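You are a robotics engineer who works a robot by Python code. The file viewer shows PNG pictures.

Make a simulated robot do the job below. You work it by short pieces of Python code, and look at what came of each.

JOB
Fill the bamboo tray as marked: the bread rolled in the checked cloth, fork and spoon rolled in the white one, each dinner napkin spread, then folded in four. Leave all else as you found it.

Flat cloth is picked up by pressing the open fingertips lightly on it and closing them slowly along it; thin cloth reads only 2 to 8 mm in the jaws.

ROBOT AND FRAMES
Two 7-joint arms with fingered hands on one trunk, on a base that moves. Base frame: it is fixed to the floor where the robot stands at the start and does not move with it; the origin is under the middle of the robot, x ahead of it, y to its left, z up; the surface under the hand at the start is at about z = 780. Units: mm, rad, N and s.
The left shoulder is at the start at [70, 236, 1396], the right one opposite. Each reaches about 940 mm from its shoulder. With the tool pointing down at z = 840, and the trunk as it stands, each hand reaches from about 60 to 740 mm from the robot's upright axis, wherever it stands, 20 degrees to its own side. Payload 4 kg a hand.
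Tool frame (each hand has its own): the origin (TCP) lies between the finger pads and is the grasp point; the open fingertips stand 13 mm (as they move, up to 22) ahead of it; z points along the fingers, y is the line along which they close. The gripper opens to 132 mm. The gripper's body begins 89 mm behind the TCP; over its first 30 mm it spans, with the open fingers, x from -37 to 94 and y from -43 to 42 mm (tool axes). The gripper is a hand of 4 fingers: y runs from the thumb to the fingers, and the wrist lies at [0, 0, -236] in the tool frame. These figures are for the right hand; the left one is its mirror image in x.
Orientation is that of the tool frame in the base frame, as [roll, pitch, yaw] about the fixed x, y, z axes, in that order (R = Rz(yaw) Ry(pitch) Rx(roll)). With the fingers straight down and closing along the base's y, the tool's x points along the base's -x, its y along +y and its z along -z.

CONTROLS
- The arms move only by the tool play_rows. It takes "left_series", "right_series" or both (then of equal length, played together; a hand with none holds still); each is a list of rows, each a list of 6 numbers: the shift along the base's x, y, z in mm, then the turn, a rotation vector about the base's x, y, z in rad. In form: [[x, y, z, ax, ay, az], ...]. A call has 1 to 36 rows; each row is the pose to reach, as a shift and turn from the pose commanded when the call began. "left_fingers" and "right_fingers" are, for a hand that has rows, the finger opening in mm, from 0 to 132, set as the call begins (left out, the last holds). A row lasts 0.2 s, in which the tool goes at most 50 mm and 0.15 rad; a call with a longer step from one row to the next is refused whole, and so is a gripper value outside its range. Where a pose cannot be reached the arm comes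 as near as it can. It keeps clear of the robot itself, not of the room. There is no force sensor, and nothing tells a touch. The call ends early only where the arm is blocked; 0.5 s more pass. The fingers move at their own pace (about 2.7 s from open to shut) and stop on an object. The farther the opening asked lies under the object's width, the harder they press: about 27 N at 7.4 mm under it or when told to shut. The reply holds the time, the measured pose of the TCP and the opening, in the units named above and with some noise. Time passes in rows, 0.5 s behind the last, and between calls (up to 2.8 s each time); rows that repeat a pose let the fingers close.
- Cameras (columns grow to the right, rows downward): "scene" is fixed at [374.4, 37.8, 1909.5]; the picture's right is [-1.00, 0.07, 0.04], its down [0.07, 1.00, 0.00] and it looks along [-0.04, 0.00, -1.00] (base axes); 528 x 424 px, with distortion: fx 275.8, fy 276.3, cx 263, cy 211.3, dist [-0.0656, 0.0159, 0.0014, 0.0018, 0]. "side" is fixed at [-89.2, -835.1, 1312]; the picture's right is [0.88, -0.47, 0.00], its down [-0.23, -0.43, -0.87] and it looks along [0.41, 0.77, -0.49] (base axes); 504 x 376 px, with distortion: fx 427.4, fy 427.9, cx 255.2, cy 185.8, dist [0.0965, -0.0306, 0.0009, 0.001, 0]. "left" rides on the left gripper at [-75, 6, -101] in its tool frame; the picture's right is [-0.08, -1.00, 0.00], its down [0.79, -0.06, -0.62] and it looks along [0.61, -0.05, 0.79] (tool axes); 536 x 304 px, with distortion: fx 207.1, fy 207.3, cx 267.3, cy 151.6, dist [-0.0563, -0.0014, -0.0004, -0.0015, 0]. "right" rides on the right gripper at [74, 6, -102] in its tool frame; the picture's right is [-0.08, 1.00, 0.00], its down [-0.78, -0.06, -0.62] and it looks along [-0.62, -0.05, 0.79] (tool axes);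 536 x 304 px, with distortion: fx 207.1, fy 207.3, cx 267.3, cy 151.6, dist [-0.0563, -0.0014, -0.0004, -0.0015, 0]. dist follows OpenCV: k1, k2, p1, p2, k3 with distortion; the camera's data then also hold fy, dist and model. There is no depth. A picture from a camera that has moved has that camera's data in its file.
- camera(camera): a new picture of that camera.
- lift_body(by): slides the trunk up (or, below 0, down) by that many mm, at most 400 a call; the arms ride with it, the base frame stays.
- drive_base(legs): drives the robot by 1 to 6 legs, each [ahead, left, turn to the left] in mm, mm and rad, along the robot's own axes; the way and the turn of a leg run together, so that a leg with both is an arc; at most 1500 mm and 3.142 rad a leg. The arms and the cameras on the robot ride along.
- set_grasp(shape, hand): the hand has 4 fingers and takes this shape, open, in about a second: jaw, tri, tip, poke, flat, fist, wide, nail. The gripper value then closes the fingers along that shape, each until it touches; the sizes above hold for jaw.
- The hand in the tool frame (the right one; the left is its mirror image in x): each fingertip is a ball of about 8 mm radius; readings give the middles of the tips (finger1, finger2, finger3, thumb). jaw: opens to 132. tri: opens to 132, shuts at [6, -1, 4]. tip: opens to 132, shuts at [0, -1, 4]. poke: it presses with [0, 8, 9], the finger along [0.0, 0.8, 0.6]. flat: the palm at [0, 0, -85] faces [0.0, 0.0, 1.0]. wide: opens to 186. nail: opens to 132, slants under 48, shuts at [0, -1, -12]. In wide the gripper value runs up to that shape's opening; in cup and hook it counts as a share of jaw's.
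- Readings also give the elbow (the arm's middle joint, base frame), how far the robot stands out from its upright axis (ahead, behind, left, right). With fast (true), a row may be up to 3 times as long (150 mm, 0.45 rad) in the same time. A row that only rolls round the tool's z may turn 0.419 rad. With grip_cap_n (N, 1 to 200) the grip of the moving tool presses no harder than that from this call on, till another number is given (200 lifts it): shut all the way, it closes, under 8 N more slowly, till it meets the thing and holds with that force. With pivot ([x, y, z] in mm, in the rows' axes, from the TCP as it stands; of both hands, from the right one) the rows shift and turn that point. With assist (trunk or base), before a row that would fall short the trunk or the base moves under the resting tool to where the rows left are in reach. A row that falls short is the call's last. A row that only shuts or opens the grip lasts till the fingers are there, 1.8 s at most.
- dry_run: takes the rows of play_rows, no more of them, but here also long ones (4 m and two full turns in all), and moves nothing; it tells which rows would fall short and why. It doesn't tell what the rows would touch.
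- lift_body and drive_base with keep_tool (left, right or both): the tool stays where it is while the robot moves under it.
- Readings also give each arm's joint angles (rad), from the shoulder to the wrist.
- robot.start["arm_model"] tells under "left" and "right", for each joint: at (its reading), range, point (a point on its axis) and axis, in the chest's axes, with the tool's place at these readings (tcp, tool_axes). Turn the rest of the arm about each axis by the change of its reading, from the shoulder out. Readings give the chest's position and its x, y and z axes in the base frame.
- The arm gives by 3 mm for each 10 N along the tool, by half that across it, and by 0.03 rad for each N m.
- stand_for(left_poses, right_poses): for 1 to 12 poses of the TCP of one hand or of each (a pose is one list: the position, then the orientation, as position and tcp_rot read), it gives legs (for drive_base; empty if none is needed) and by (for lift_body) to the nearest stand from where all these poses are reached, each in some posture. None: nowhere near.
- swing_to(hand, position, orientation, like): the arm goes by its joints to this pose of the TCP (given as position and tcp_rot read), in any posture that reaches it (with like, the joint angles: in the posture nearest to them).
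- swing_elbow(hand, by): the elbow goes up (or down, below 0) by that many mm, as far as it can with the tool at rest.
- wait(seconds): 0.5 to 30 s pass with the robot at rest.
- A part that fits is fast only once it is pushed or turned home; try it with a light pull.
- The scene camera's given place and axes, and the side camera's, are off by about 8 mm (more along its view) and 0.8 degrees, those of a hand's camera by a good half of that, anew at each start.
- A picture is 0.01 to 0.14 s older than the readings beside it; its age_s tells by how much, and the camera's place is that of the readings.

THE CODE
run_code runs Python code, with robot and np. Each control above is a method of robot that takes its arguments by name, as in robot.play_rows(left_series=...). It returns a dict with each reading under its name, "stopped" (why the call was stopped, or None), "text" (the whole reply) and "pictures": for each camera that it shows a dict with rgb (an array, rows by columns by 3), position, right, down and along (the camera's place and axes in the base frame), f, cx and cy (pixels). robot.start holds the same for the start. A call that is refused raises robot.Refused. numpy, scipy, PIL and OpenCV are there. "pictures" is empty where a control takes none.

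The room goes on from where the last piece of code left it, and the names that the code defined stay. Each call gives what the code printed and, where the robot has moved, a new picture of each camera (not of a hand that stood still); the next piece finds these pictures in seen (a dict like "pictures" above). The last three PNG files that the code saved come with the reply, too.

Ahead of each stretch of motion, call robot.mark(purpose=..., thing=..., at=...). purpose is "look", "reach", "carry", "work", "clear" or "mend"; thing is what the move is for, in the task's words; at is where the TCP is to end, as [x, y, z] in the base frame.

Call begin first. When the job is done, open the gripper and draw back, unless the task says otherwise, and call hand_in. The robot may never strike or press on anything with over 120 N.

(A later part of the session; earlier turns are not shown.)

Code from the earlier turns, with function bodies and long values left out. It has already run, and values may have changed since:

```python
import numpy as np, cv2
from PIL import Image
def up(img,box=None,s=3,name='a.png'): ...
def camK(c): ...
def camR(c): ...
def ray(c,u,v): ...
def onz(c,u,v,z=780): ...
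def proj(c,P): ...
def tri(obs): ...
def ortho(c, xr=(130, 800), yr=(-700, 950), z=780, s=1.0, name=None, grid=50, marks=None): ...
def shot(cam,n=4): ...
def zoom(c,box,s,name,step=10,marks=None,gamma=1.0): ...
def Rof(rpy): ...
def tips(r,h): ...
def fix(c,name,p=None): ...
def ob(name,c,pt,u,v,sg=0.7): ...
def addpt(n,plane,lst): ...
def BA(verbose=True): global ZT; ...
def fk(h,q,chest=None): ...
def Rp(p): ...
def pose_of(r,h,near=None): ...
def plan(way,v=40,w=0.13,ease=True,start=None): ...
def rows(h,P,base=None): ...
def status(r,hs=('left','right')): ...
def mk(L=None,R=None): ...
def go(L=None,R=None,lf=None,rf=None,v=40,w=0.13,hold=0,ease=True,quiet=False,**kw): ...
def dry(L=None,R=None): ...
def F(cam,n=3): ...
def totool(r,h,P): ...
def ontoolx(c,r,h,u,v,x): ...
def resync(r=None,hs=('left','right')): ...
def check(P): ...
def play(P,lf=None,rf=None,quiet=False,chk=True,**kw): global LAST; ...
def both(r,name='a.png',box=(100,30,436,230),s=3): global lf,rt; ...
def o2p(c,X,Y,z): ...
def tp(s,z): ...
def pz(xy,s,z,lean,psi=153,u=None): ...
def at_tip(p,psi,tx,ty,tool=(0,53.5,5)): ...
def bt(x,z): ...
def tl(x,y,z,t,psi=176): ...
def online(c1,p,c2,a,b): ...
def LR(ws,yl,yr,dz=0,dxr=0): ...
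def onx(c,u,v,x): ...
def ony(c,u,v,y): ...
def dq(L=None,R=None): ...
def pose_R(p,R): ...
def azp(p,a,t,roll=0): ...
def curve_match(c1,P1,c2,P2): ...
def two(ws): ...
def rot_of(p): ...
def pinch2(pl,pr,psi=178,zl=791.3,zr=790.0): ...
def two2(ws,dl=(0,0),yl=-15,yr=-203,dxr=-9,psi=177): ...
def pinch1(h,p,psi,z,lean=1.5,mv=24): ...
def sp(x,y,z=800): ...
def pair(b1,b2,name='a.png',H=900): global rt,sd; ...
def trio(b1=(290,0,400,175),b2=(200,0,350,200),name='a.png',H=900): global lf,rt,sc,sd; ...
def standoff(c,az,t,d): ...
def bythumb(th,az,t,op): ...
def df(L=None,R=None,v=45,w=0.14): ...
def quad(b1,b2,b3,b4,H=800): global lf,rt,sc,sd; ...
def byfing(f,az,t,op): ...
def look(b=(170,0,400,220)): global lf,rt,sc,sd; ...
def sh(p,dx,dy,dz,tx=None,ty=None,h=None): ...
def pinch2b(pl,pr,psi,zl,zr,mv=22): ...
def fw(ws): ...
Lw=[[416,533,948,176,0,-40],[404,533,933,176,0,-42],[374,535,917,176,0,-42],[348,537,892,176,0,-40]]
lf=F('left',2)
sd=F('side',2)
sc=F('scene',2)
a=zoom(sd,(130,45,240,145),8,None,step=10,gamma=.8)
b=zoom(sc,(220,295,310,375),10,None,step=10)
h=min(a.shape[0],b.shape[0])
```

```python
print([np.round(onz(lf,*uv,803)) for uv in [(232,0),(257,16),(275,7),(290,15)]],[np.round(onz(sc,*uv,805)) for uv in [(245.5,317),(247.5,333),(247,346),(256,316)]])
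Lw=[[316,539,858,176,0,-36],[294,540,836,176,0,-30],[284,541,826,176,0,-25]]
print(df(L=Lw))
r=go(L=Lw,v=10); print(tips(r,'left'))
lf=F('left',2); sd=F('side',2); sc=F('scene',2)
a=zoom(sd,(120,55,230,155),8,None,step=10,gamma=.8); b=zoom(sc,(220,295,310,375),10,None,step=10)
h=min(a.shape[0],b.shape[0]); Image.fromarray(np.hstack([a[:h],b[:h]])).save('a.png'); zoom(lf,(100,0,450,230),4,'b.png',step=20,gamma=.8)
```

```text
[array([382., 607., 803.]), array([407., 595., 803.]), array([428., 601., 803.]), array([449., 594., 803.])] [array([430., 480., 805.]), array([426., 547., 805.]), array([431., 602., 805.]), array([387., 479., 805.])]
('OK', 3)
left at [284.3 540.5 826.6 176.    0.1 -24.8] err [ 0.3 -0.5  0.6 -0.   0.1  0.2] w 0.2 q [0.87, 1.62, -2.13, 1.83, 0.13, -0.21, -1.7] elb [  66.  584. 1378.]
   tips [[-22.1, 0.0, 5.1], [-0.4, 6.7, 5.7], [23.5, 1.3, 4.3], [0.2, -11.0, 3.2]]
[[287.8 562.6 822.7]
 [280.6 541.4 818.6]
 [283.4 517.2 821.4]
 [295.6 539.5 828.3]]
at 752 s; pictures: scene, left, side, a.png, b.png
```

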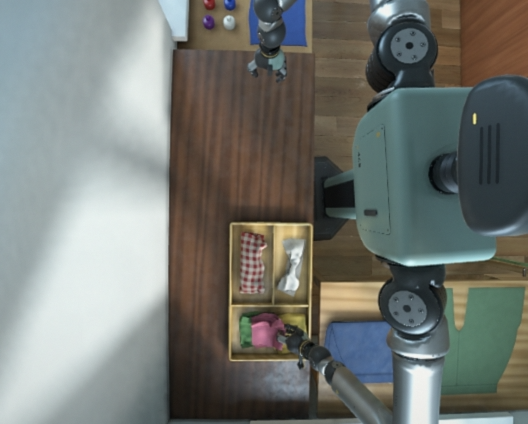

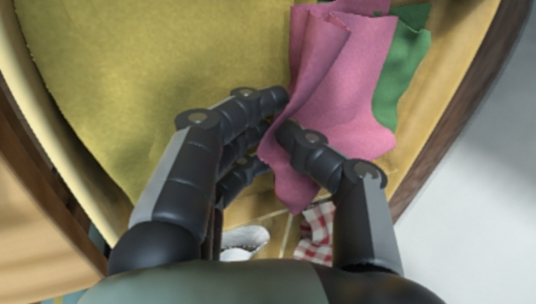

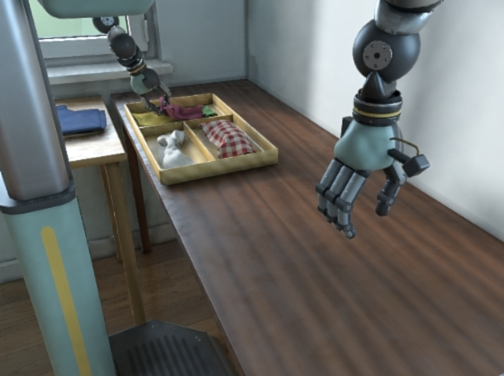

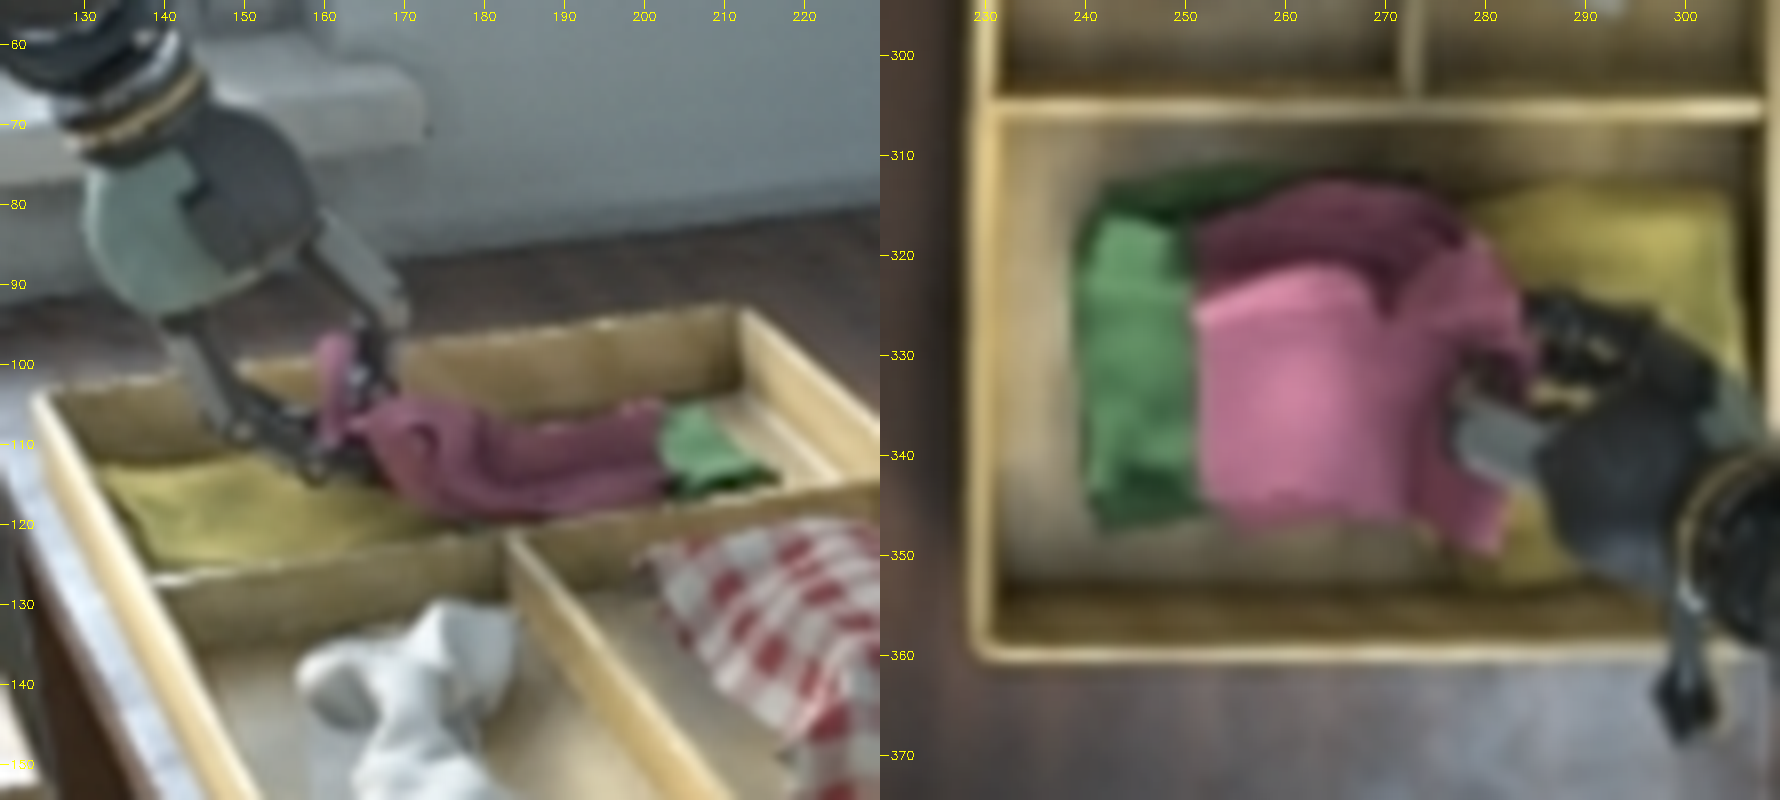

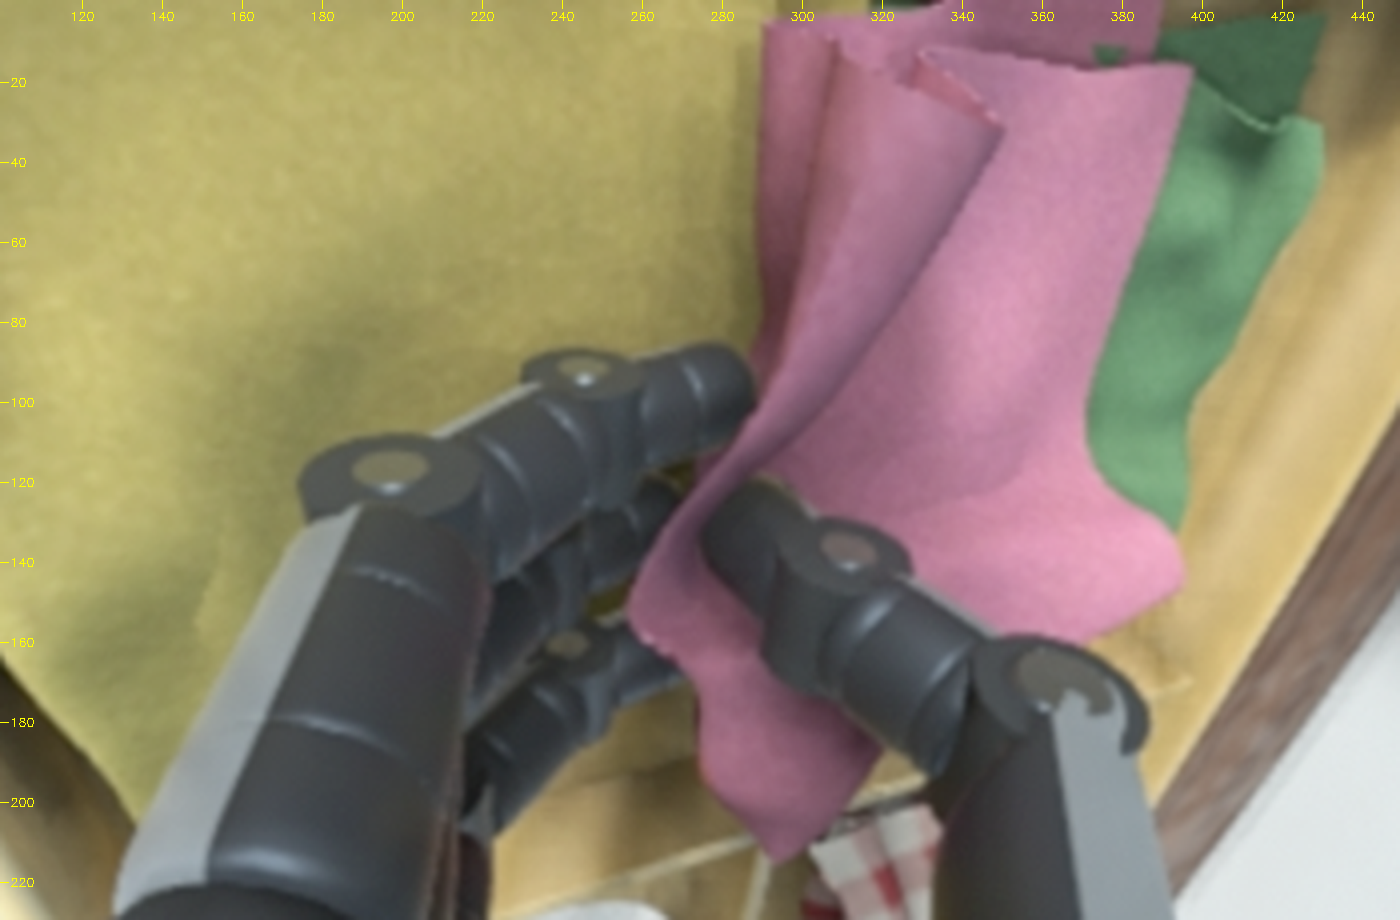

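```python
robot.mark(purpose='clear',thing='pink napkin',at=[270,543,900])
r=go(L=[[271,541.5,828,176,0,-20]],lf=30,v=4,ease=False,hold=1,quiet=True); print(tips(r,'left'))
Lw=[[254,542.5,831,176,0,-12],[246,543,848,176,0,-9],[268,543,905,176,0,-6]]
print(df(L=Lw))
r=go(L=Lw,v=11); print(tips(r,'left'))
lf=F('left',2); sd=F('side',2); sc=F('scene',2)
a=zoom(sd,(120,55,230,155),8,None,step=10,gamma=.8); b=zoom(sc,(220,295,310,375),10,None,step=10)
h=min(a.shape[0],b.shape[0]); Image.fromarray(np.hstack([a[:h],b[:h]])).save('a.png'); zoom(lf,(150,0,450,200),4.5,'b.png',step=20,gamma=.8)
```

```text
[[254.9 565.6 816.8]
 [253.1 542.5 815.9]
 [251.3 519.5 816.5]
 [295.5 539.4 833.6]]
('OK', 3)
left at [269.  542.5 904.9 176.    0.2  -5.9] err [ 1.  -0.5 -0.1  0.   0.2  0.1] w 30.2 q [1.0, 1.77, -1.77, 1.97, -0.71, -0.19, -1.54] elb [  36.  582. 1413.]
   tips [[-23.4, 22.3, 5.1], [-0.2, 22.7, 5.3], [22.9, 22.6, 4.1], [-0.3, -23.3, 3.4]]
[[249.  567.4 897.8]
 [247.  544.3 897.3]
 [245.4 521.3 898.3]
 [292.5 541.2 903.9]]
at 756 s; pictures: scene, left, side, a.png, b.png
```

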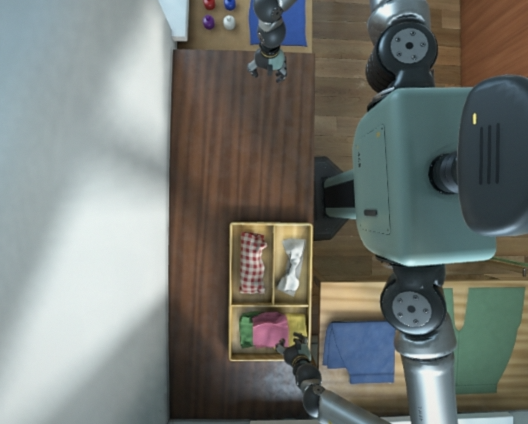

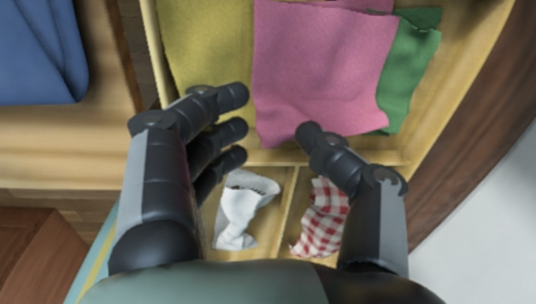

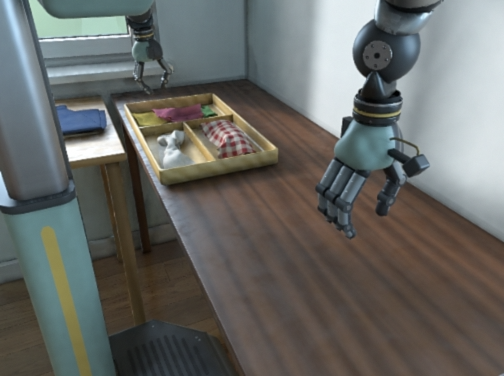

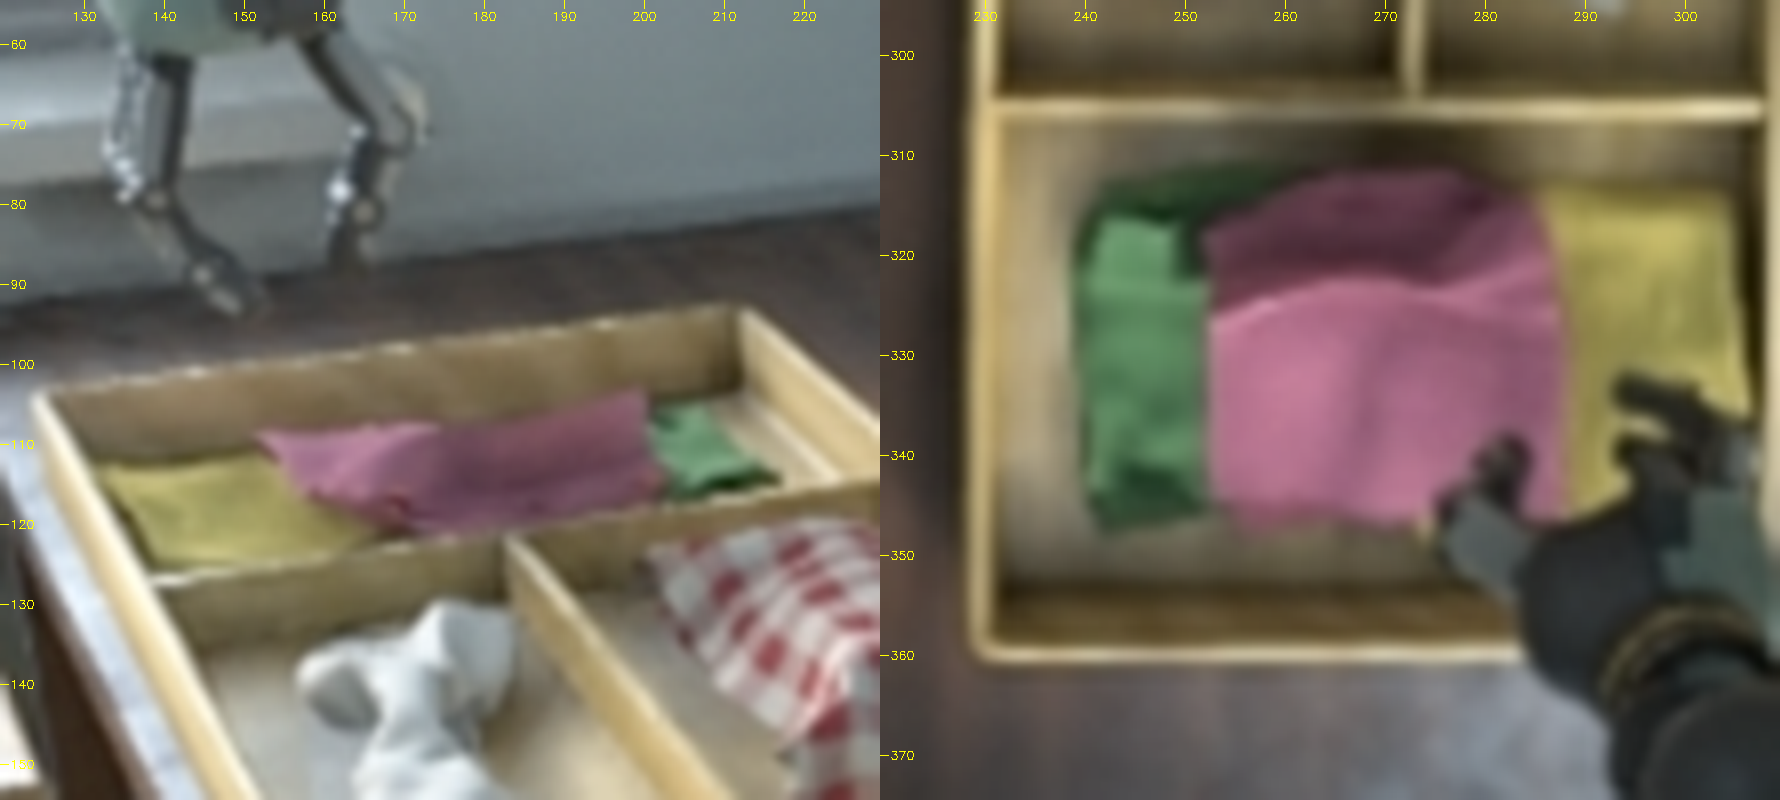

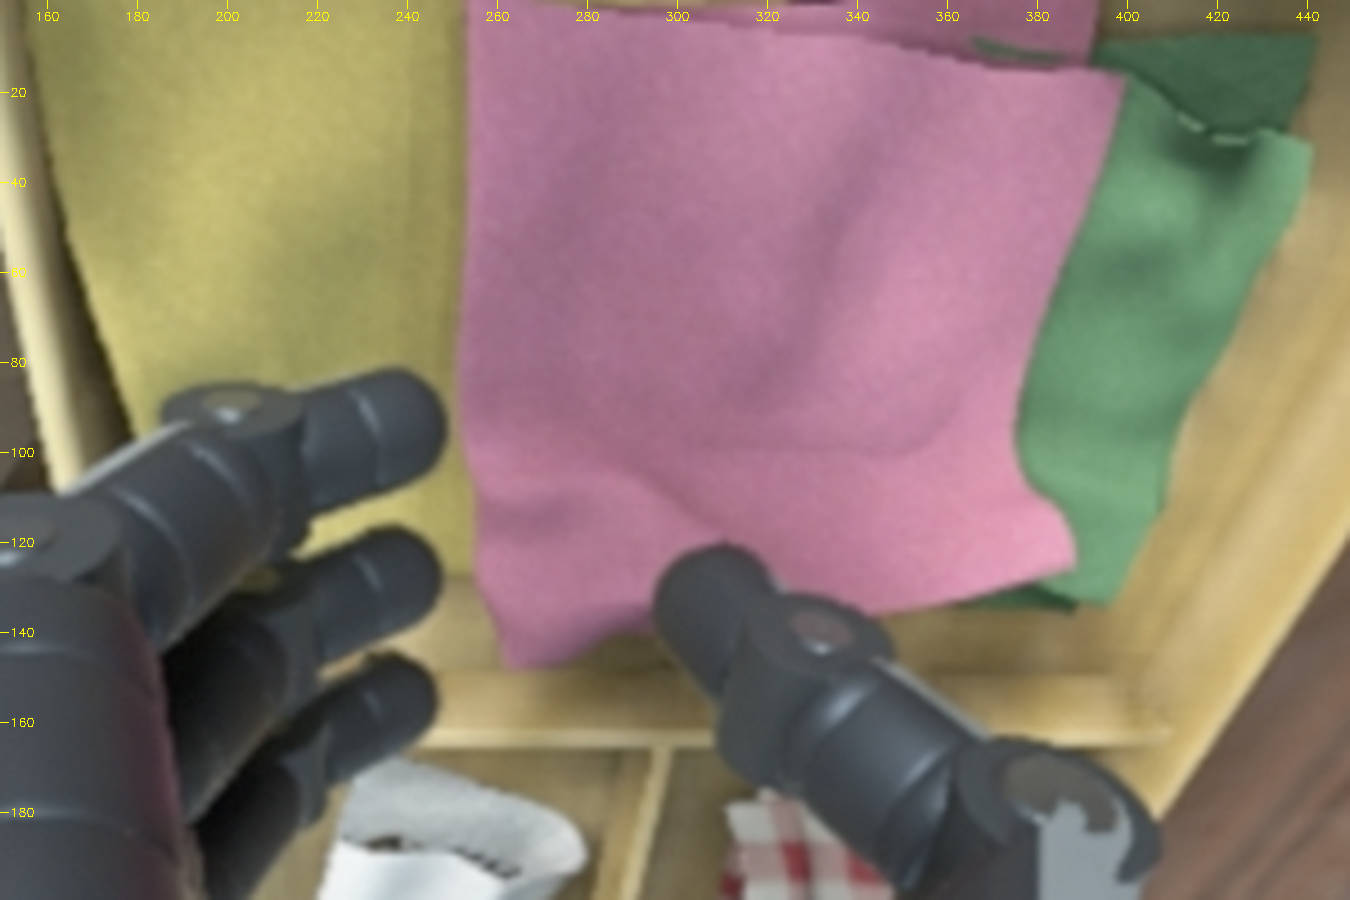

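```python
lf=F('left',4); sd=F('side',4); sc=F('scene',4)
print('pleat tip',tri([(lf,388,124),(sd,200,103),(sc,252.5,326.5)]),tri([(lf,388,124),(sd,200,103)]))
print('fold corner rib side',tri([(lf,263,147),(sc,285,314)]))
print('ridge',curve_match(lf,[(388,125),(360,133),(340,136),(295,140),(275,147),(263,147)],sc,[(252.5,326.5),(258,324),(265,322.5),(272,323.5),(278,324),(285,321)]))
print('hem corner top',tri([(lf,399,17),(sc,253,344)]))
zoom(sd,(145,90,225,130),14,'a.png',step=5,gamma=.7); zoom(sc,(232,302,302,357),14,'b.png',step=5)
```

```text
pleat tip (array([403.4, 507.5, 839.8]), [1.0352922391276145, 0.310940547233942, 1.1173803535125915]) (array([403.7, 508.4, 839.9]), [0.27486398804386836, 0.2748639880439241])
fold corner rib side (array([270.7, 472.3, 822.6]), [1.3295625720266766, 1.3295625720266568])
ridge [(array([403., 507., 840.]), 0.9), (array([376., 498., 839.]), 0.0), (array([353., 494., 839.]), 0.2), (array([302., 499., 849.]), 0.3), (array([282., 492., 850.]), 0.1), (array([272., 491., 846.]), 1.6)]
hem corner top (array([407.7, 602.3, 793.8]), [1.7680647995140337, 1.7680647995144183])
at 756 s; pictures: a.png, b.png
```

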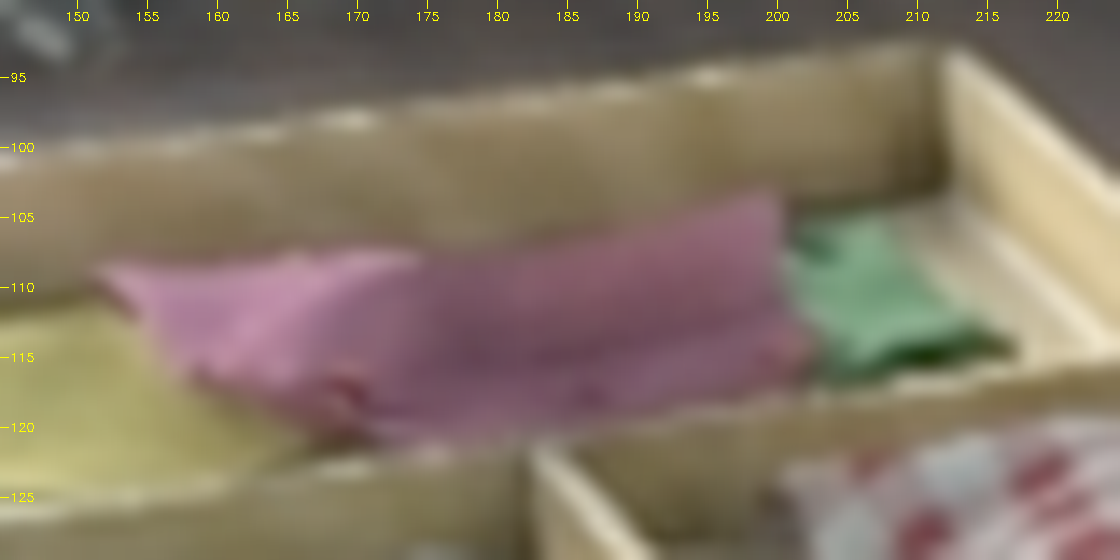

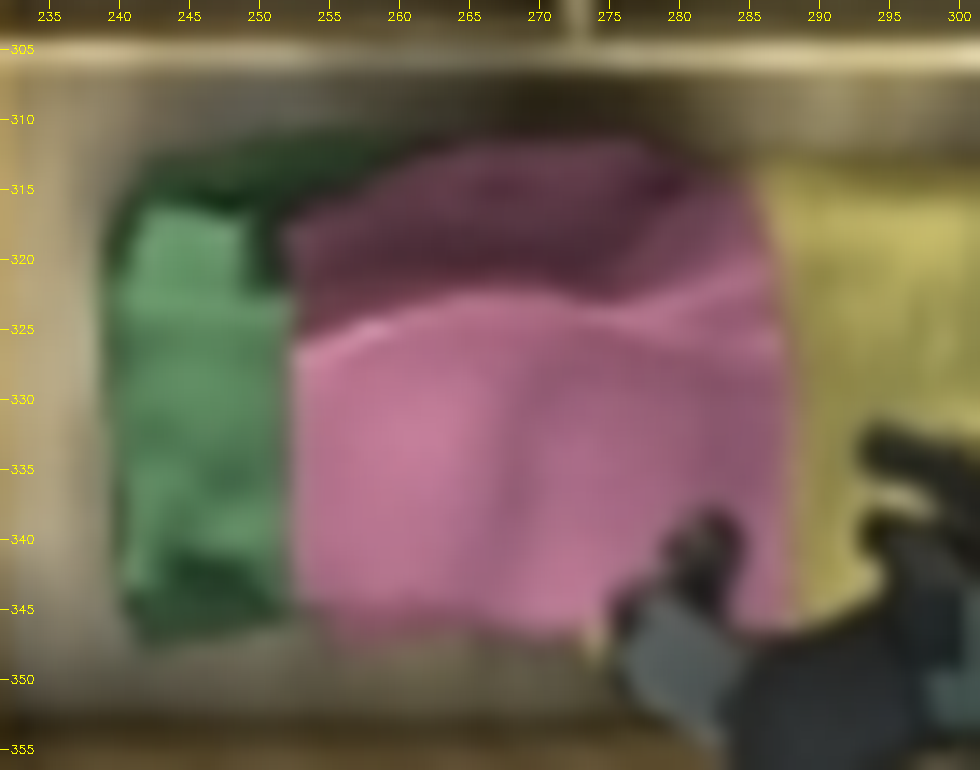

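```python
def bymid(f,psi,tx,op_):
    Rm=Rp([0,0,0,psi,tx,0]); return [*(np.array(f,float)-Rm@np.array([0,op_/2+8,5.2])),psi,tx,0]
Ws=[[325,545,895,225,4,-3],bymid((362,522,862),266,10,30),bymid((362,514,836),266,10,30),bymid((361,501,819),266,10,30),bymid((361,497,811),266,10,30)]
print(np.round(Ws,1)); print(df(L=Ws))
Rm=Rp(Ws[-1]); print([np.round(np.array(Ws[-1][:3])+Rm@np.array(q),1) for q in ([0,23,5],[23,23,5],[-23,23,5],[0,-23,4],[0,50,-33],[0,60,-33])])
print('divider',[np.round(onz(sc,u_,305.2,816)) for u_ in (250,262,275)])
```

```text
[[325.  545.  895.  225.    4.   -3. ]
 [363.6 543.7 871.1 266.   10.    0. ]
 [363.6 535.7 845.1 266.   10.    0. ]
 [362.6 522.7 828.1 266.   10.    0. ]
 [362.6 518.7 820.1 266.   10.    0. ]]
('OK', 16)
[array([361. , 497. , 811.2]), array([383.9, 495.4, 810.9]), array([338.1, 498.5, 811.5]), array([364.2, 542. , 820.2]), array([359.1, 463.8, 843.9]), array([358.4, 454. , 842.2])]
divider [array([408., 428., 816.]), array([360., 432., 816.]), array([307., 436., 816.])]
at 756 s; pictures: scene, side
```

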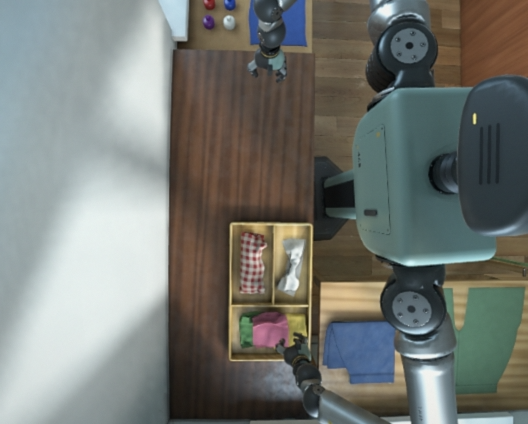

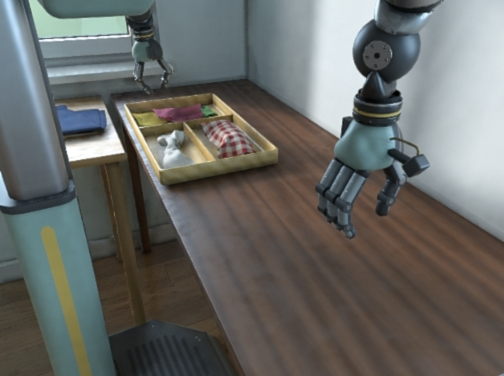

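```python
robot.mark(purpose='mend',thing='pink napkin, smooth the raised pleat',at=[362.6,518.7,820])
r=go(L=Ws[:2],v=25,quiet=True); print(tips(r,'left'))
lf=F('left',2); sd=F('side',2); sc=F('scene',2)
zoom(lf,(60,0,480,260),3.3,'b.png',step=20,gamma=.8)
for p in [(403,507,840),(376,498,839),(353,494,839),(302,499,849)]: print(np.round(proj(lf,np.array(p,float))))
```

```text
[[338.2 523.1 862.9]
 [361.3 521.2 862.4]
 [384.3 519.4 863.3]
 [364.5 566.  872.4]]
[[220. 158.]]
[[204. 131.]]
[[192. 103.]]
[[181.  21.]]
at 759 s; pictures: scene, left, side, b.png
```

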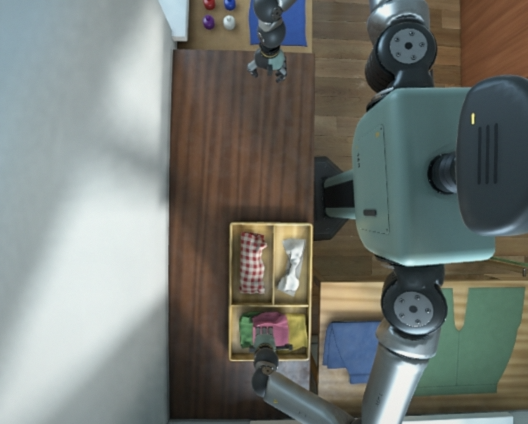

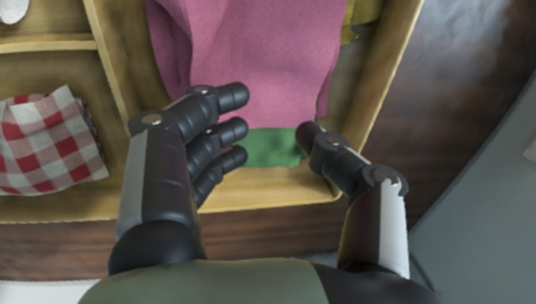

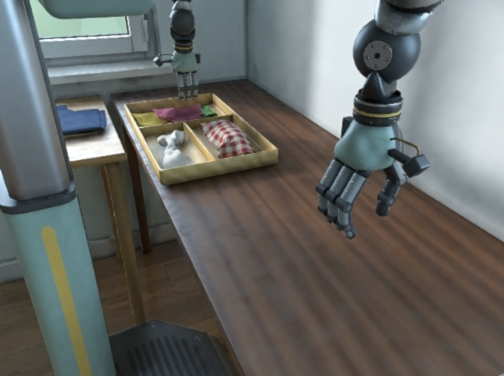

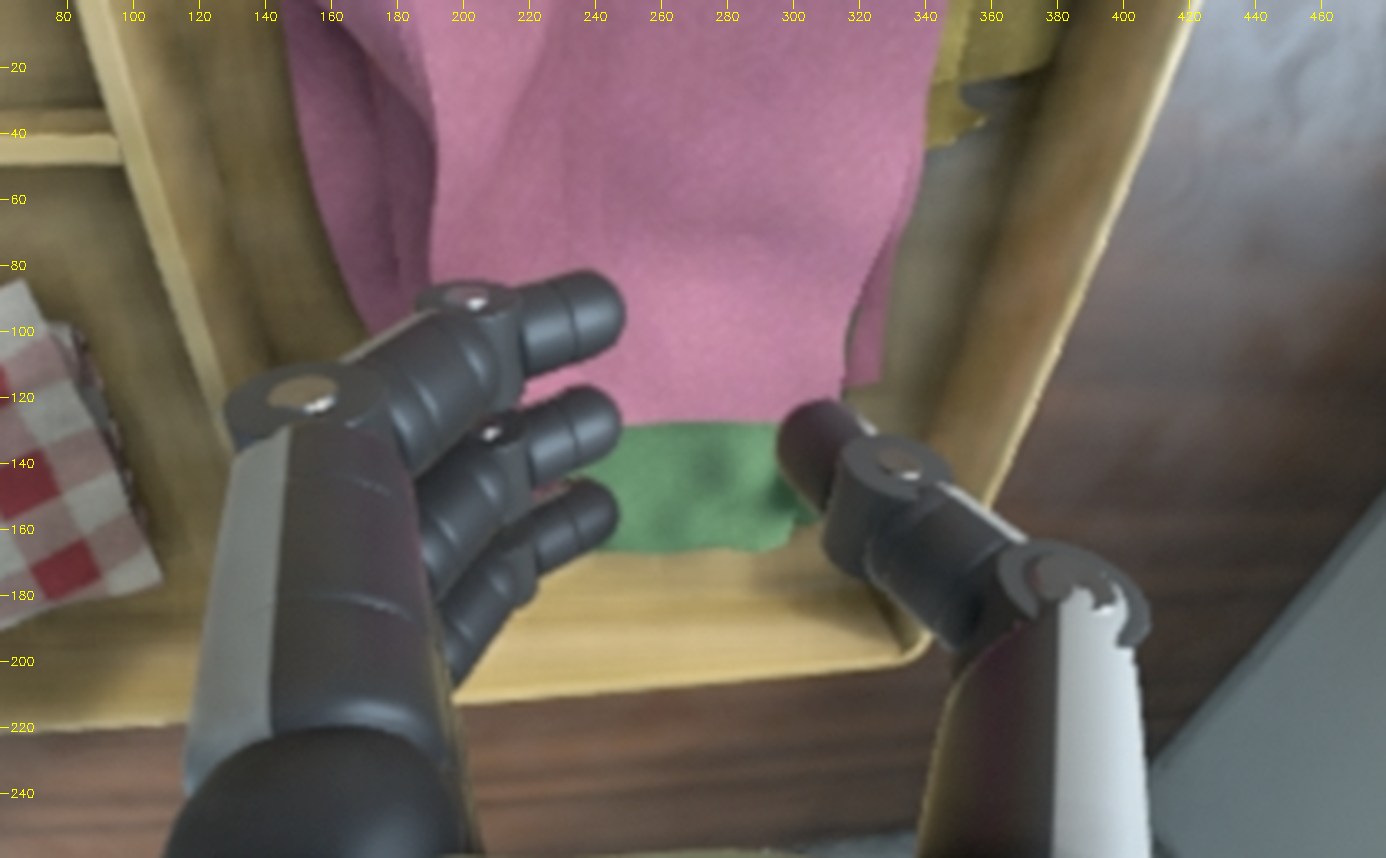

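```python
Wp=[bymid((362,511,836),266,10,30),bymid((361,498,819),266,12,30),bymid((361,494,809),266,12,30)]
r=go(L=Wp,v=6,hold=1); print(tips(r,'left'))
lf=F('left',2); sd=F('side',2); sc=F('scene',2)
zoom(lf,(60,0,480,260),3.3,'b.png',step=20,gamma=.8); zoom(sd,(145,80,225,130),14,'a.png',step=5,gamma=.7)
```

```text
left at [362.8 514.2 818.1 265.9  11.8   0. ] err [ 0.2 -1.2 -0.8 -0.1 -0.2  0. ] w 30.2 q [0.98, 1.27, -1.75, 1.66, -0.9, -0.42, 0.27] elb [ 177.  561. 1318.]
   tips [[-23.4, 22.3, 5.1], [-0.2, 22.7, 5.3], [22.9, 22.6, 4.1], [-0.3, -23.3, 3.4]]
[[337.9 495.1 808.9]
 [361.  493.1 808.3]
 [384.  491.4 809.2]
 [364.2 537.7 819.5]]
at 762 s; pictures: scene, left, side, b.png, a.png
```

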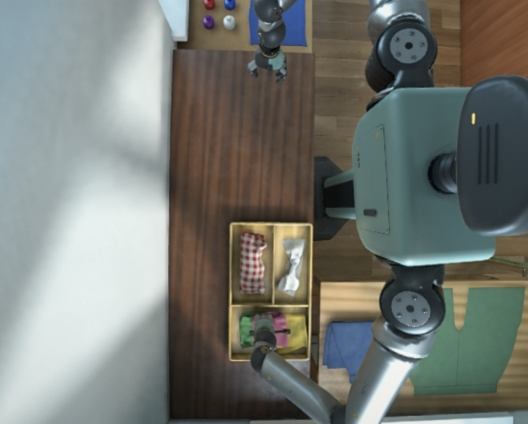

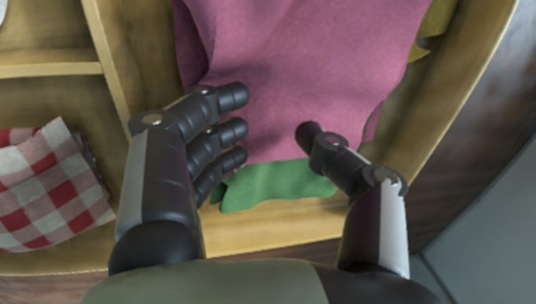

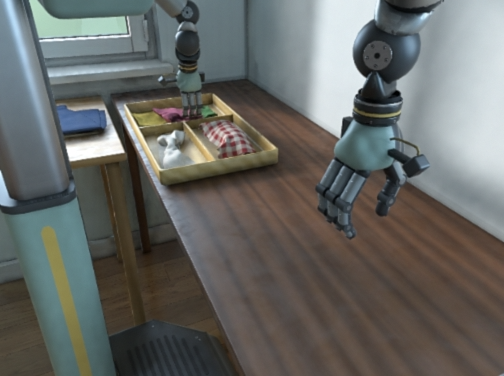

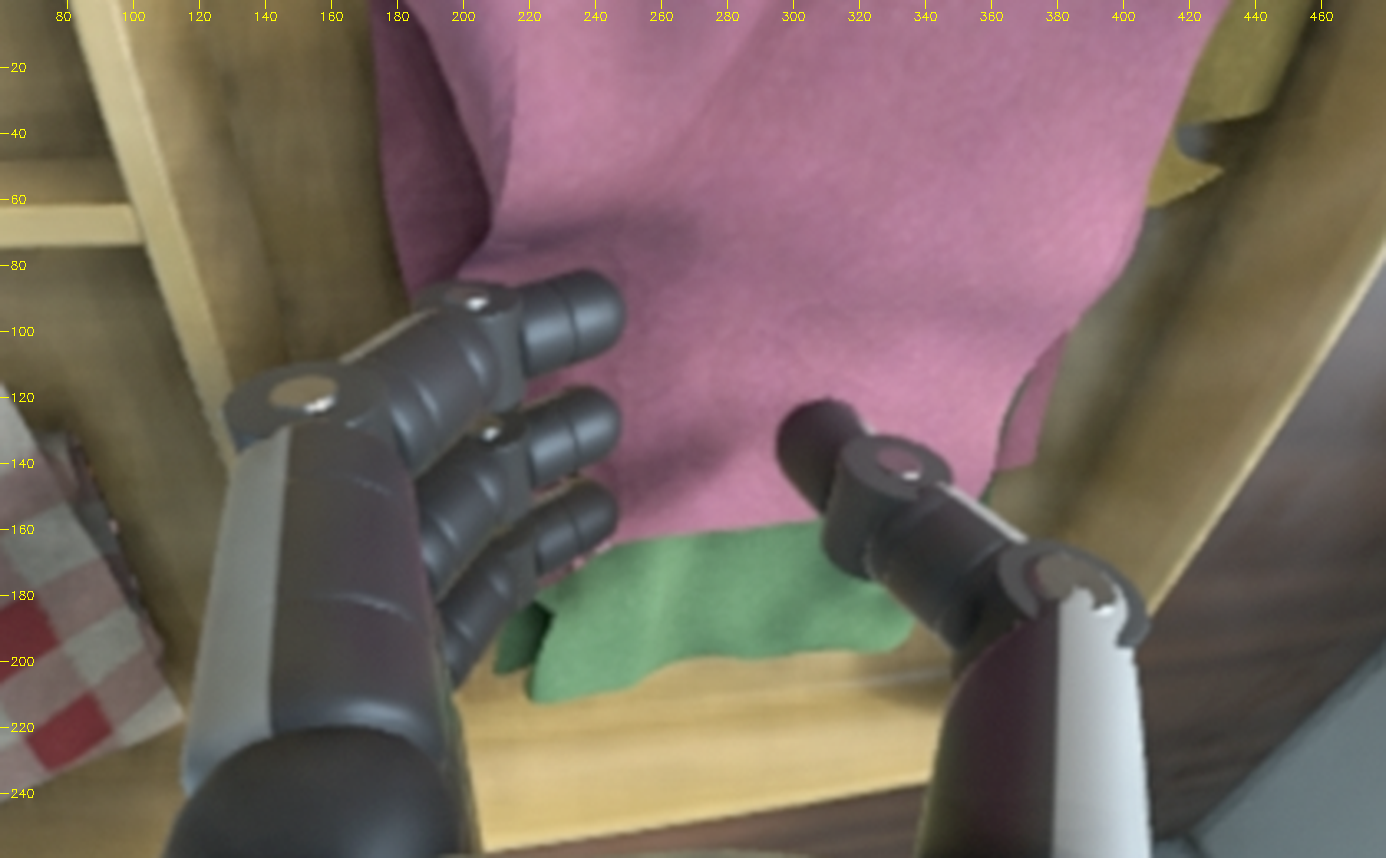

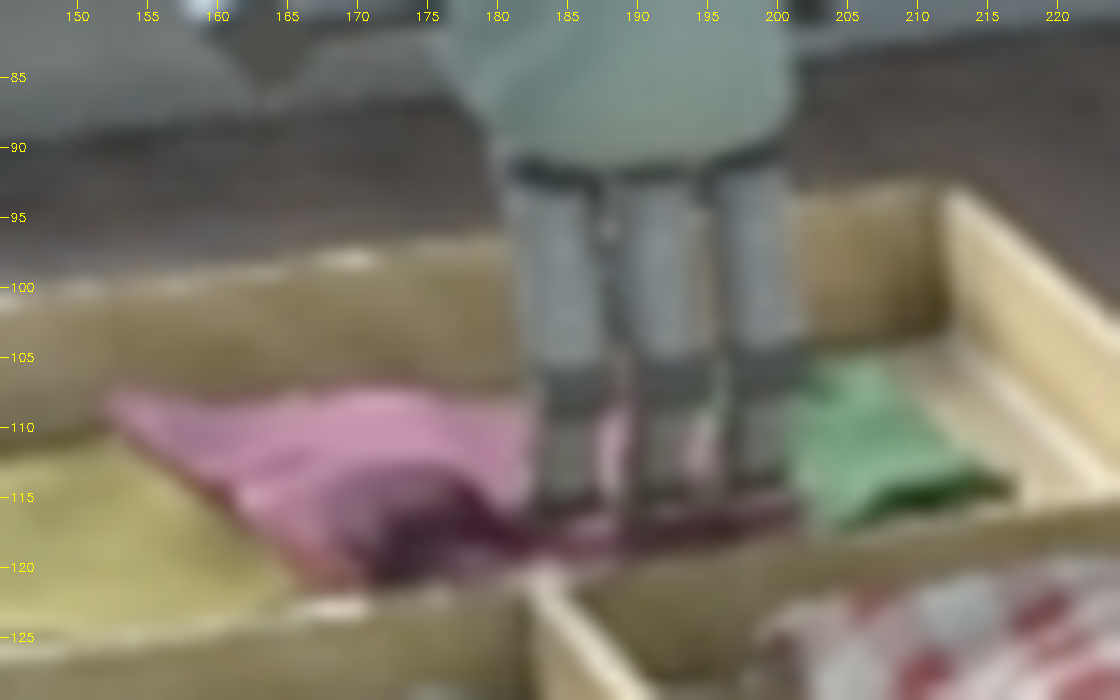

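```python
r=go(L=[bymid((361,492,801.5),266,12,30)],v=4,hold=1); print(tips(r,'left'))
```

```text
left at [363.9 512.9 812.3 265.9  11.8   0. ] err [ 1.3 -0.5  0.9 -0.1 -0.2  0. ] w 30.2 q [0.97, 1.25, -1.76, 1.65, -0.89, -0.42, 0.27] elb [ 178.  555. 1315.]
   tips [[-23.1, 21.9, 4.6], [-0.2, 22.7, 5.3], [22.9, 22.6, 4.1], [-0.3, -23.3, 3.4]]
[[339.3 494.1 803.7]
 [362.1 491.8 802.5]
 [385.1 490.1 803.4]
 [365.3 536.4 813.7]]
at 763 s; pictures: scene, left, side
```

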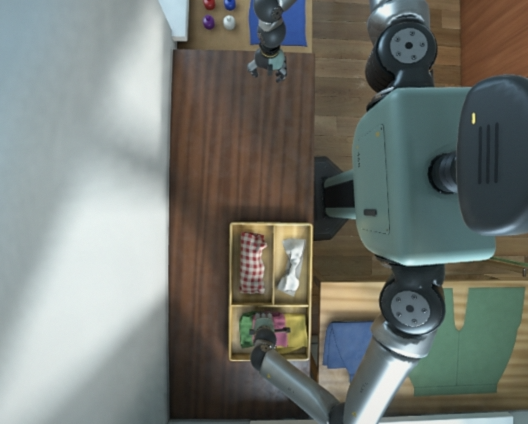

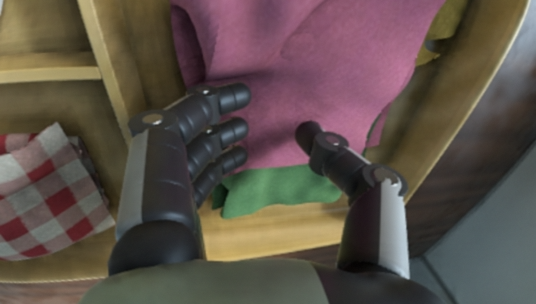

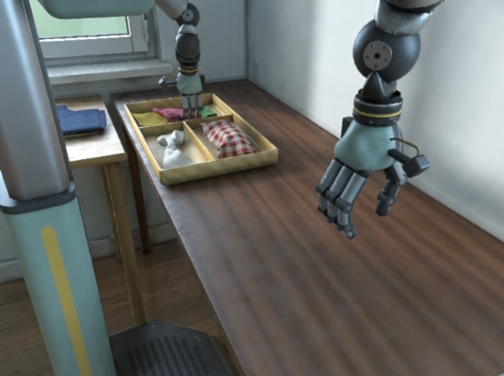

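```python
r=go(L=[bymid((361,492,798.5),266,12,30)],v=3,hold=1); print(tips(r,'left'))
r=go(L=[bymid((361,492,830),266,12,30),bymid((345,500,868),266,12,30)],v=12,quiet=True)
lf=F('left',2); sd=F('side',3); sc=F('scene',3)
zoom(lf,(60,0,480,260),3.3,'b.png',step=20,gamma=.8); zoom(sd,(145,85,225,130),14,'a.png',step=5,gamma=.7); zoom(sc,(232,302,302,357),14,'c.png',step=5)
```

```text
left at [363.5 512.1 809.  265.9  11.7   0. ] err [ 0.9 -1.3  0.6 -0.1 -0.3  0. ] w 29.6 q [0.97, 1.25, -1.76, 1.64, -0.89, -0.42, 0.27] elb [ 178.  555. 1313.]
   tips [[-23.1, 21.9, 4.6], [-0.2, 22.7, 5.3], [23.6, 22.7, 5.4], [-0.3, -23.3, 3.4]]
[[338.9 493.3 800.4]
 [361.7 491.  799.2]
 [385.4 489.4 798.8]
 [364.9 535.6 810.4]]
at 766 s; pictures: scene, left, side, b.png, a.png, c.png
```

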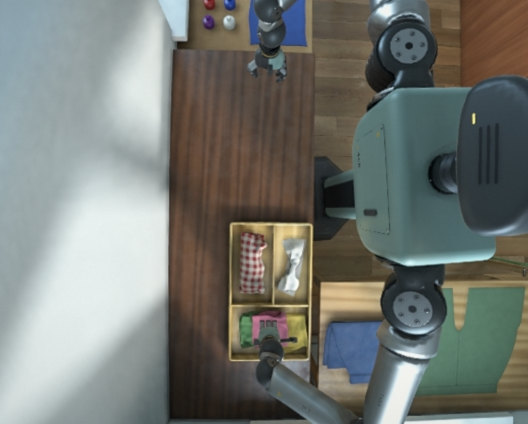

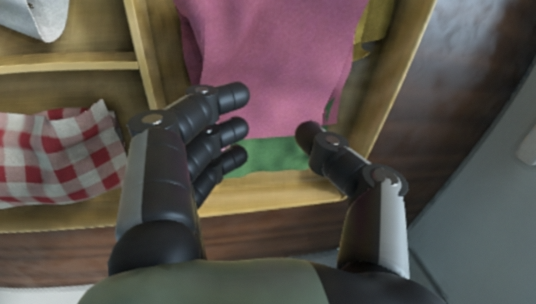

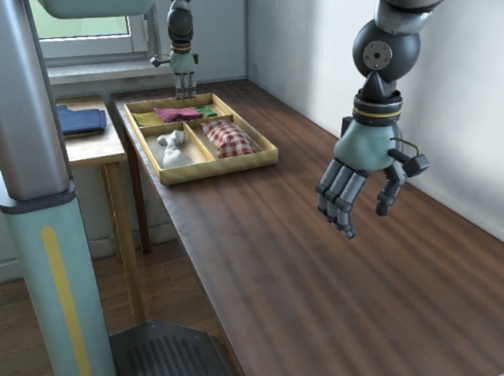

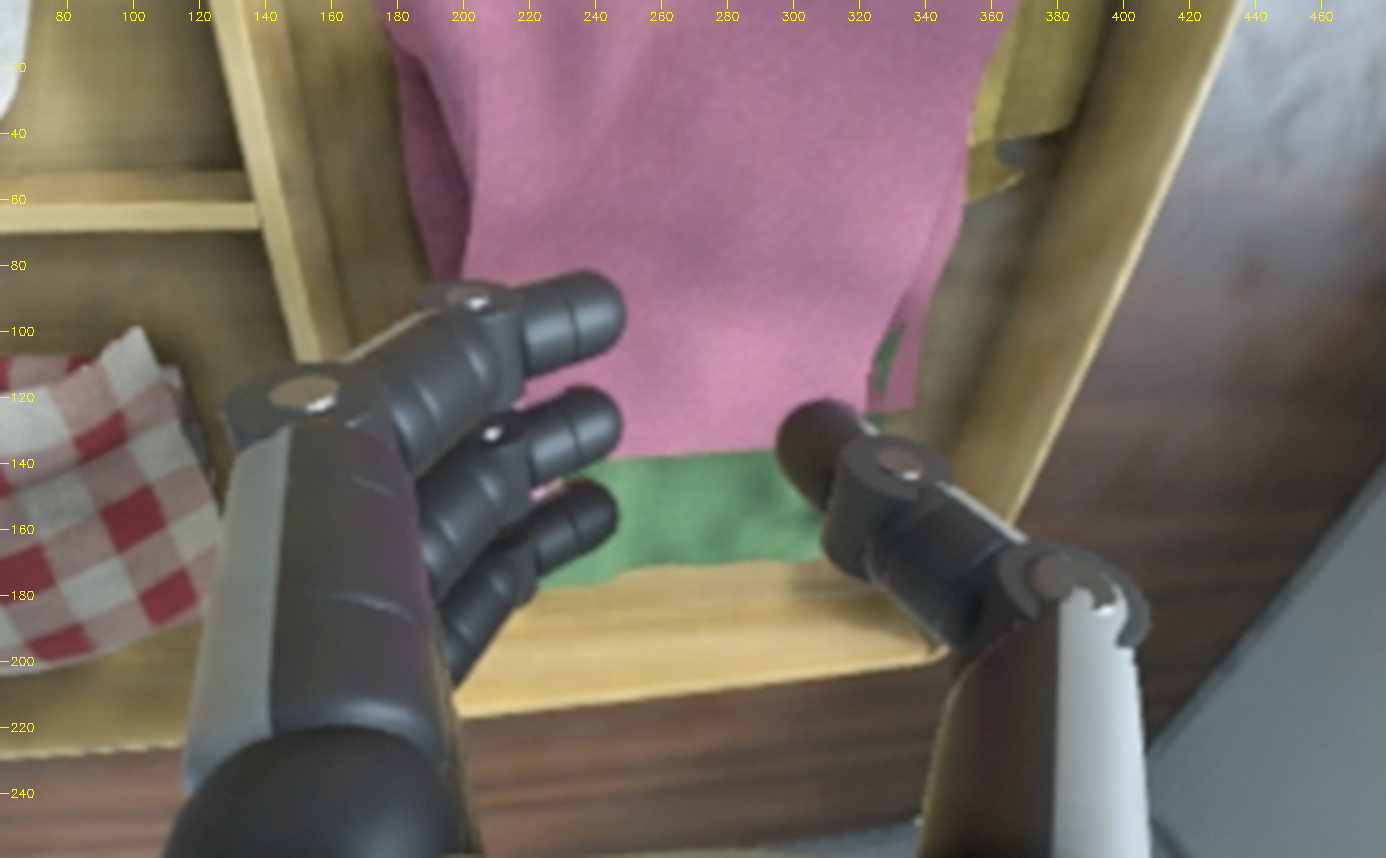

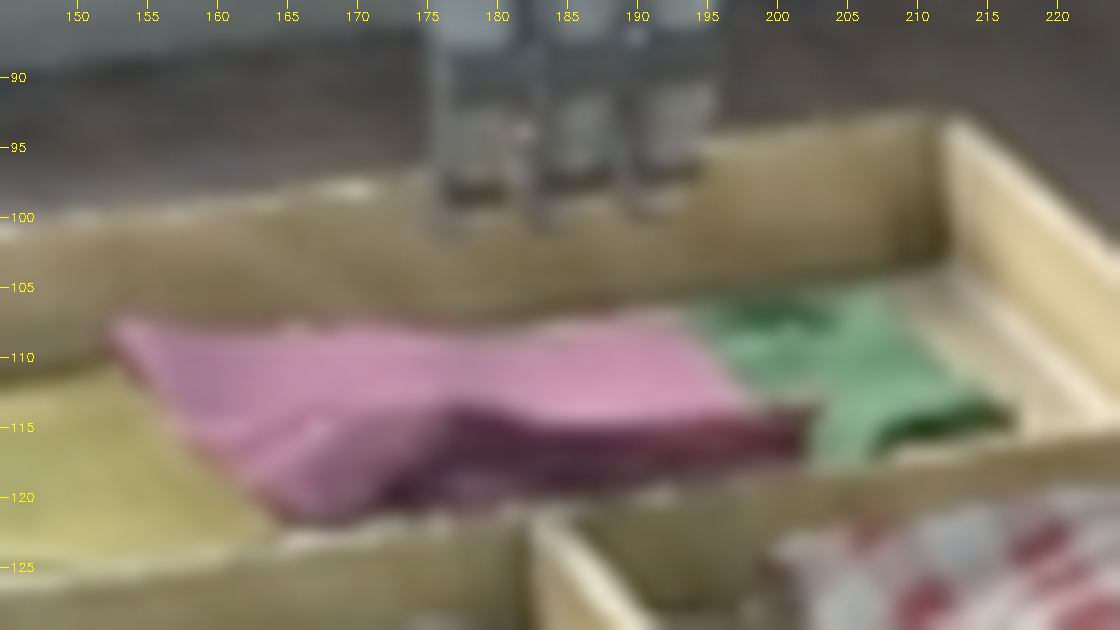

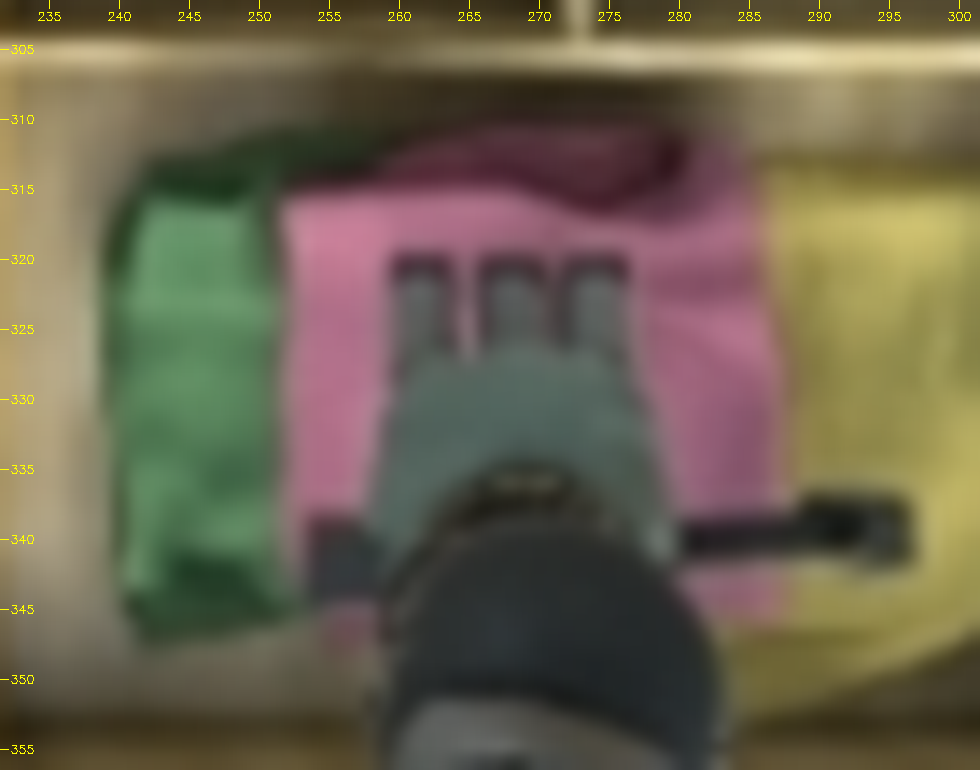

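```python
print(tri([(sd,202.7,113.5),(sc,251.7,315.5)]),tri([(sd,177,113),(sc,274,317.5)]),tri([(sd,152.5,107.3),(sc,287.5,345)]),tri([(sd,186,114.5),(sc,265,315.3)]))
```

```text
(array([401. , 473.4, 813.7]), [3.1899999076626835, 3.189999907662728]) (array([313.4, 481.9, 827.5]), [1.6104941724196773, 1.6104941724196535]) (array([265. , 604.5, 816.8]), [0.7387339510519975, 0.7387339510519392]) (array([345.3, 475.4, 818.7]), [5.358520112868305, 5.358520112868271])
at 766 s; pictures: none, as the robot has not moved
```

```python
robot.mark(purpose='clear',thing='bamboo tray',at=[270,590,1030])
Lw=[[330,535,940,255,6,0],[270,590,1030,225,0,0]]
print(df(L=Lw))
r=go(L=Lw,lf=90,v=28,hold=1)
sd=F('side',4); sc=F('scene',4); lf=F('left',3)
zoom(sc,(220,212,322,370),7,'a.png',step=10); zoom(sd,(115,85,290,195),7,'b.png',step=10,gamma=.85)
s0=robot.start['pictures']
Image.fromarray(np.vstack([np.hstack([s0['scene']['rgb'],sc['rgb'].astype(np.uint8)]),np.pad(np.hstack([s0['side']['rgb'],sd['rgb'].astype(np.uint8)]),((0,0),(0,48),(0,0)))]).astype(np.uint8)).resize((1584,1200),Image.LANCZOS).save('c.png')
```

```text
('OK', 6)
left at [ 272.3  590.5 1029.7  225.2    0.1   -0.2] err [ 2.3  0.5 -0.3  0.2  0.1 -0.2] w 88.5 q [1.24, 1.88, -1.51, 1.94, -1.29, 0.0, -0.72] elb [  -2.  576. 1423.]
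   tips [[-22.2, 52.0, 4.4], [0.1, 53.0, 4.5], [22.2, 53.5, 5.7], [0.6, -53.3, 4.1]]
at 769 s; pictures: scene, left, side, a.png, b.png, c.png
```

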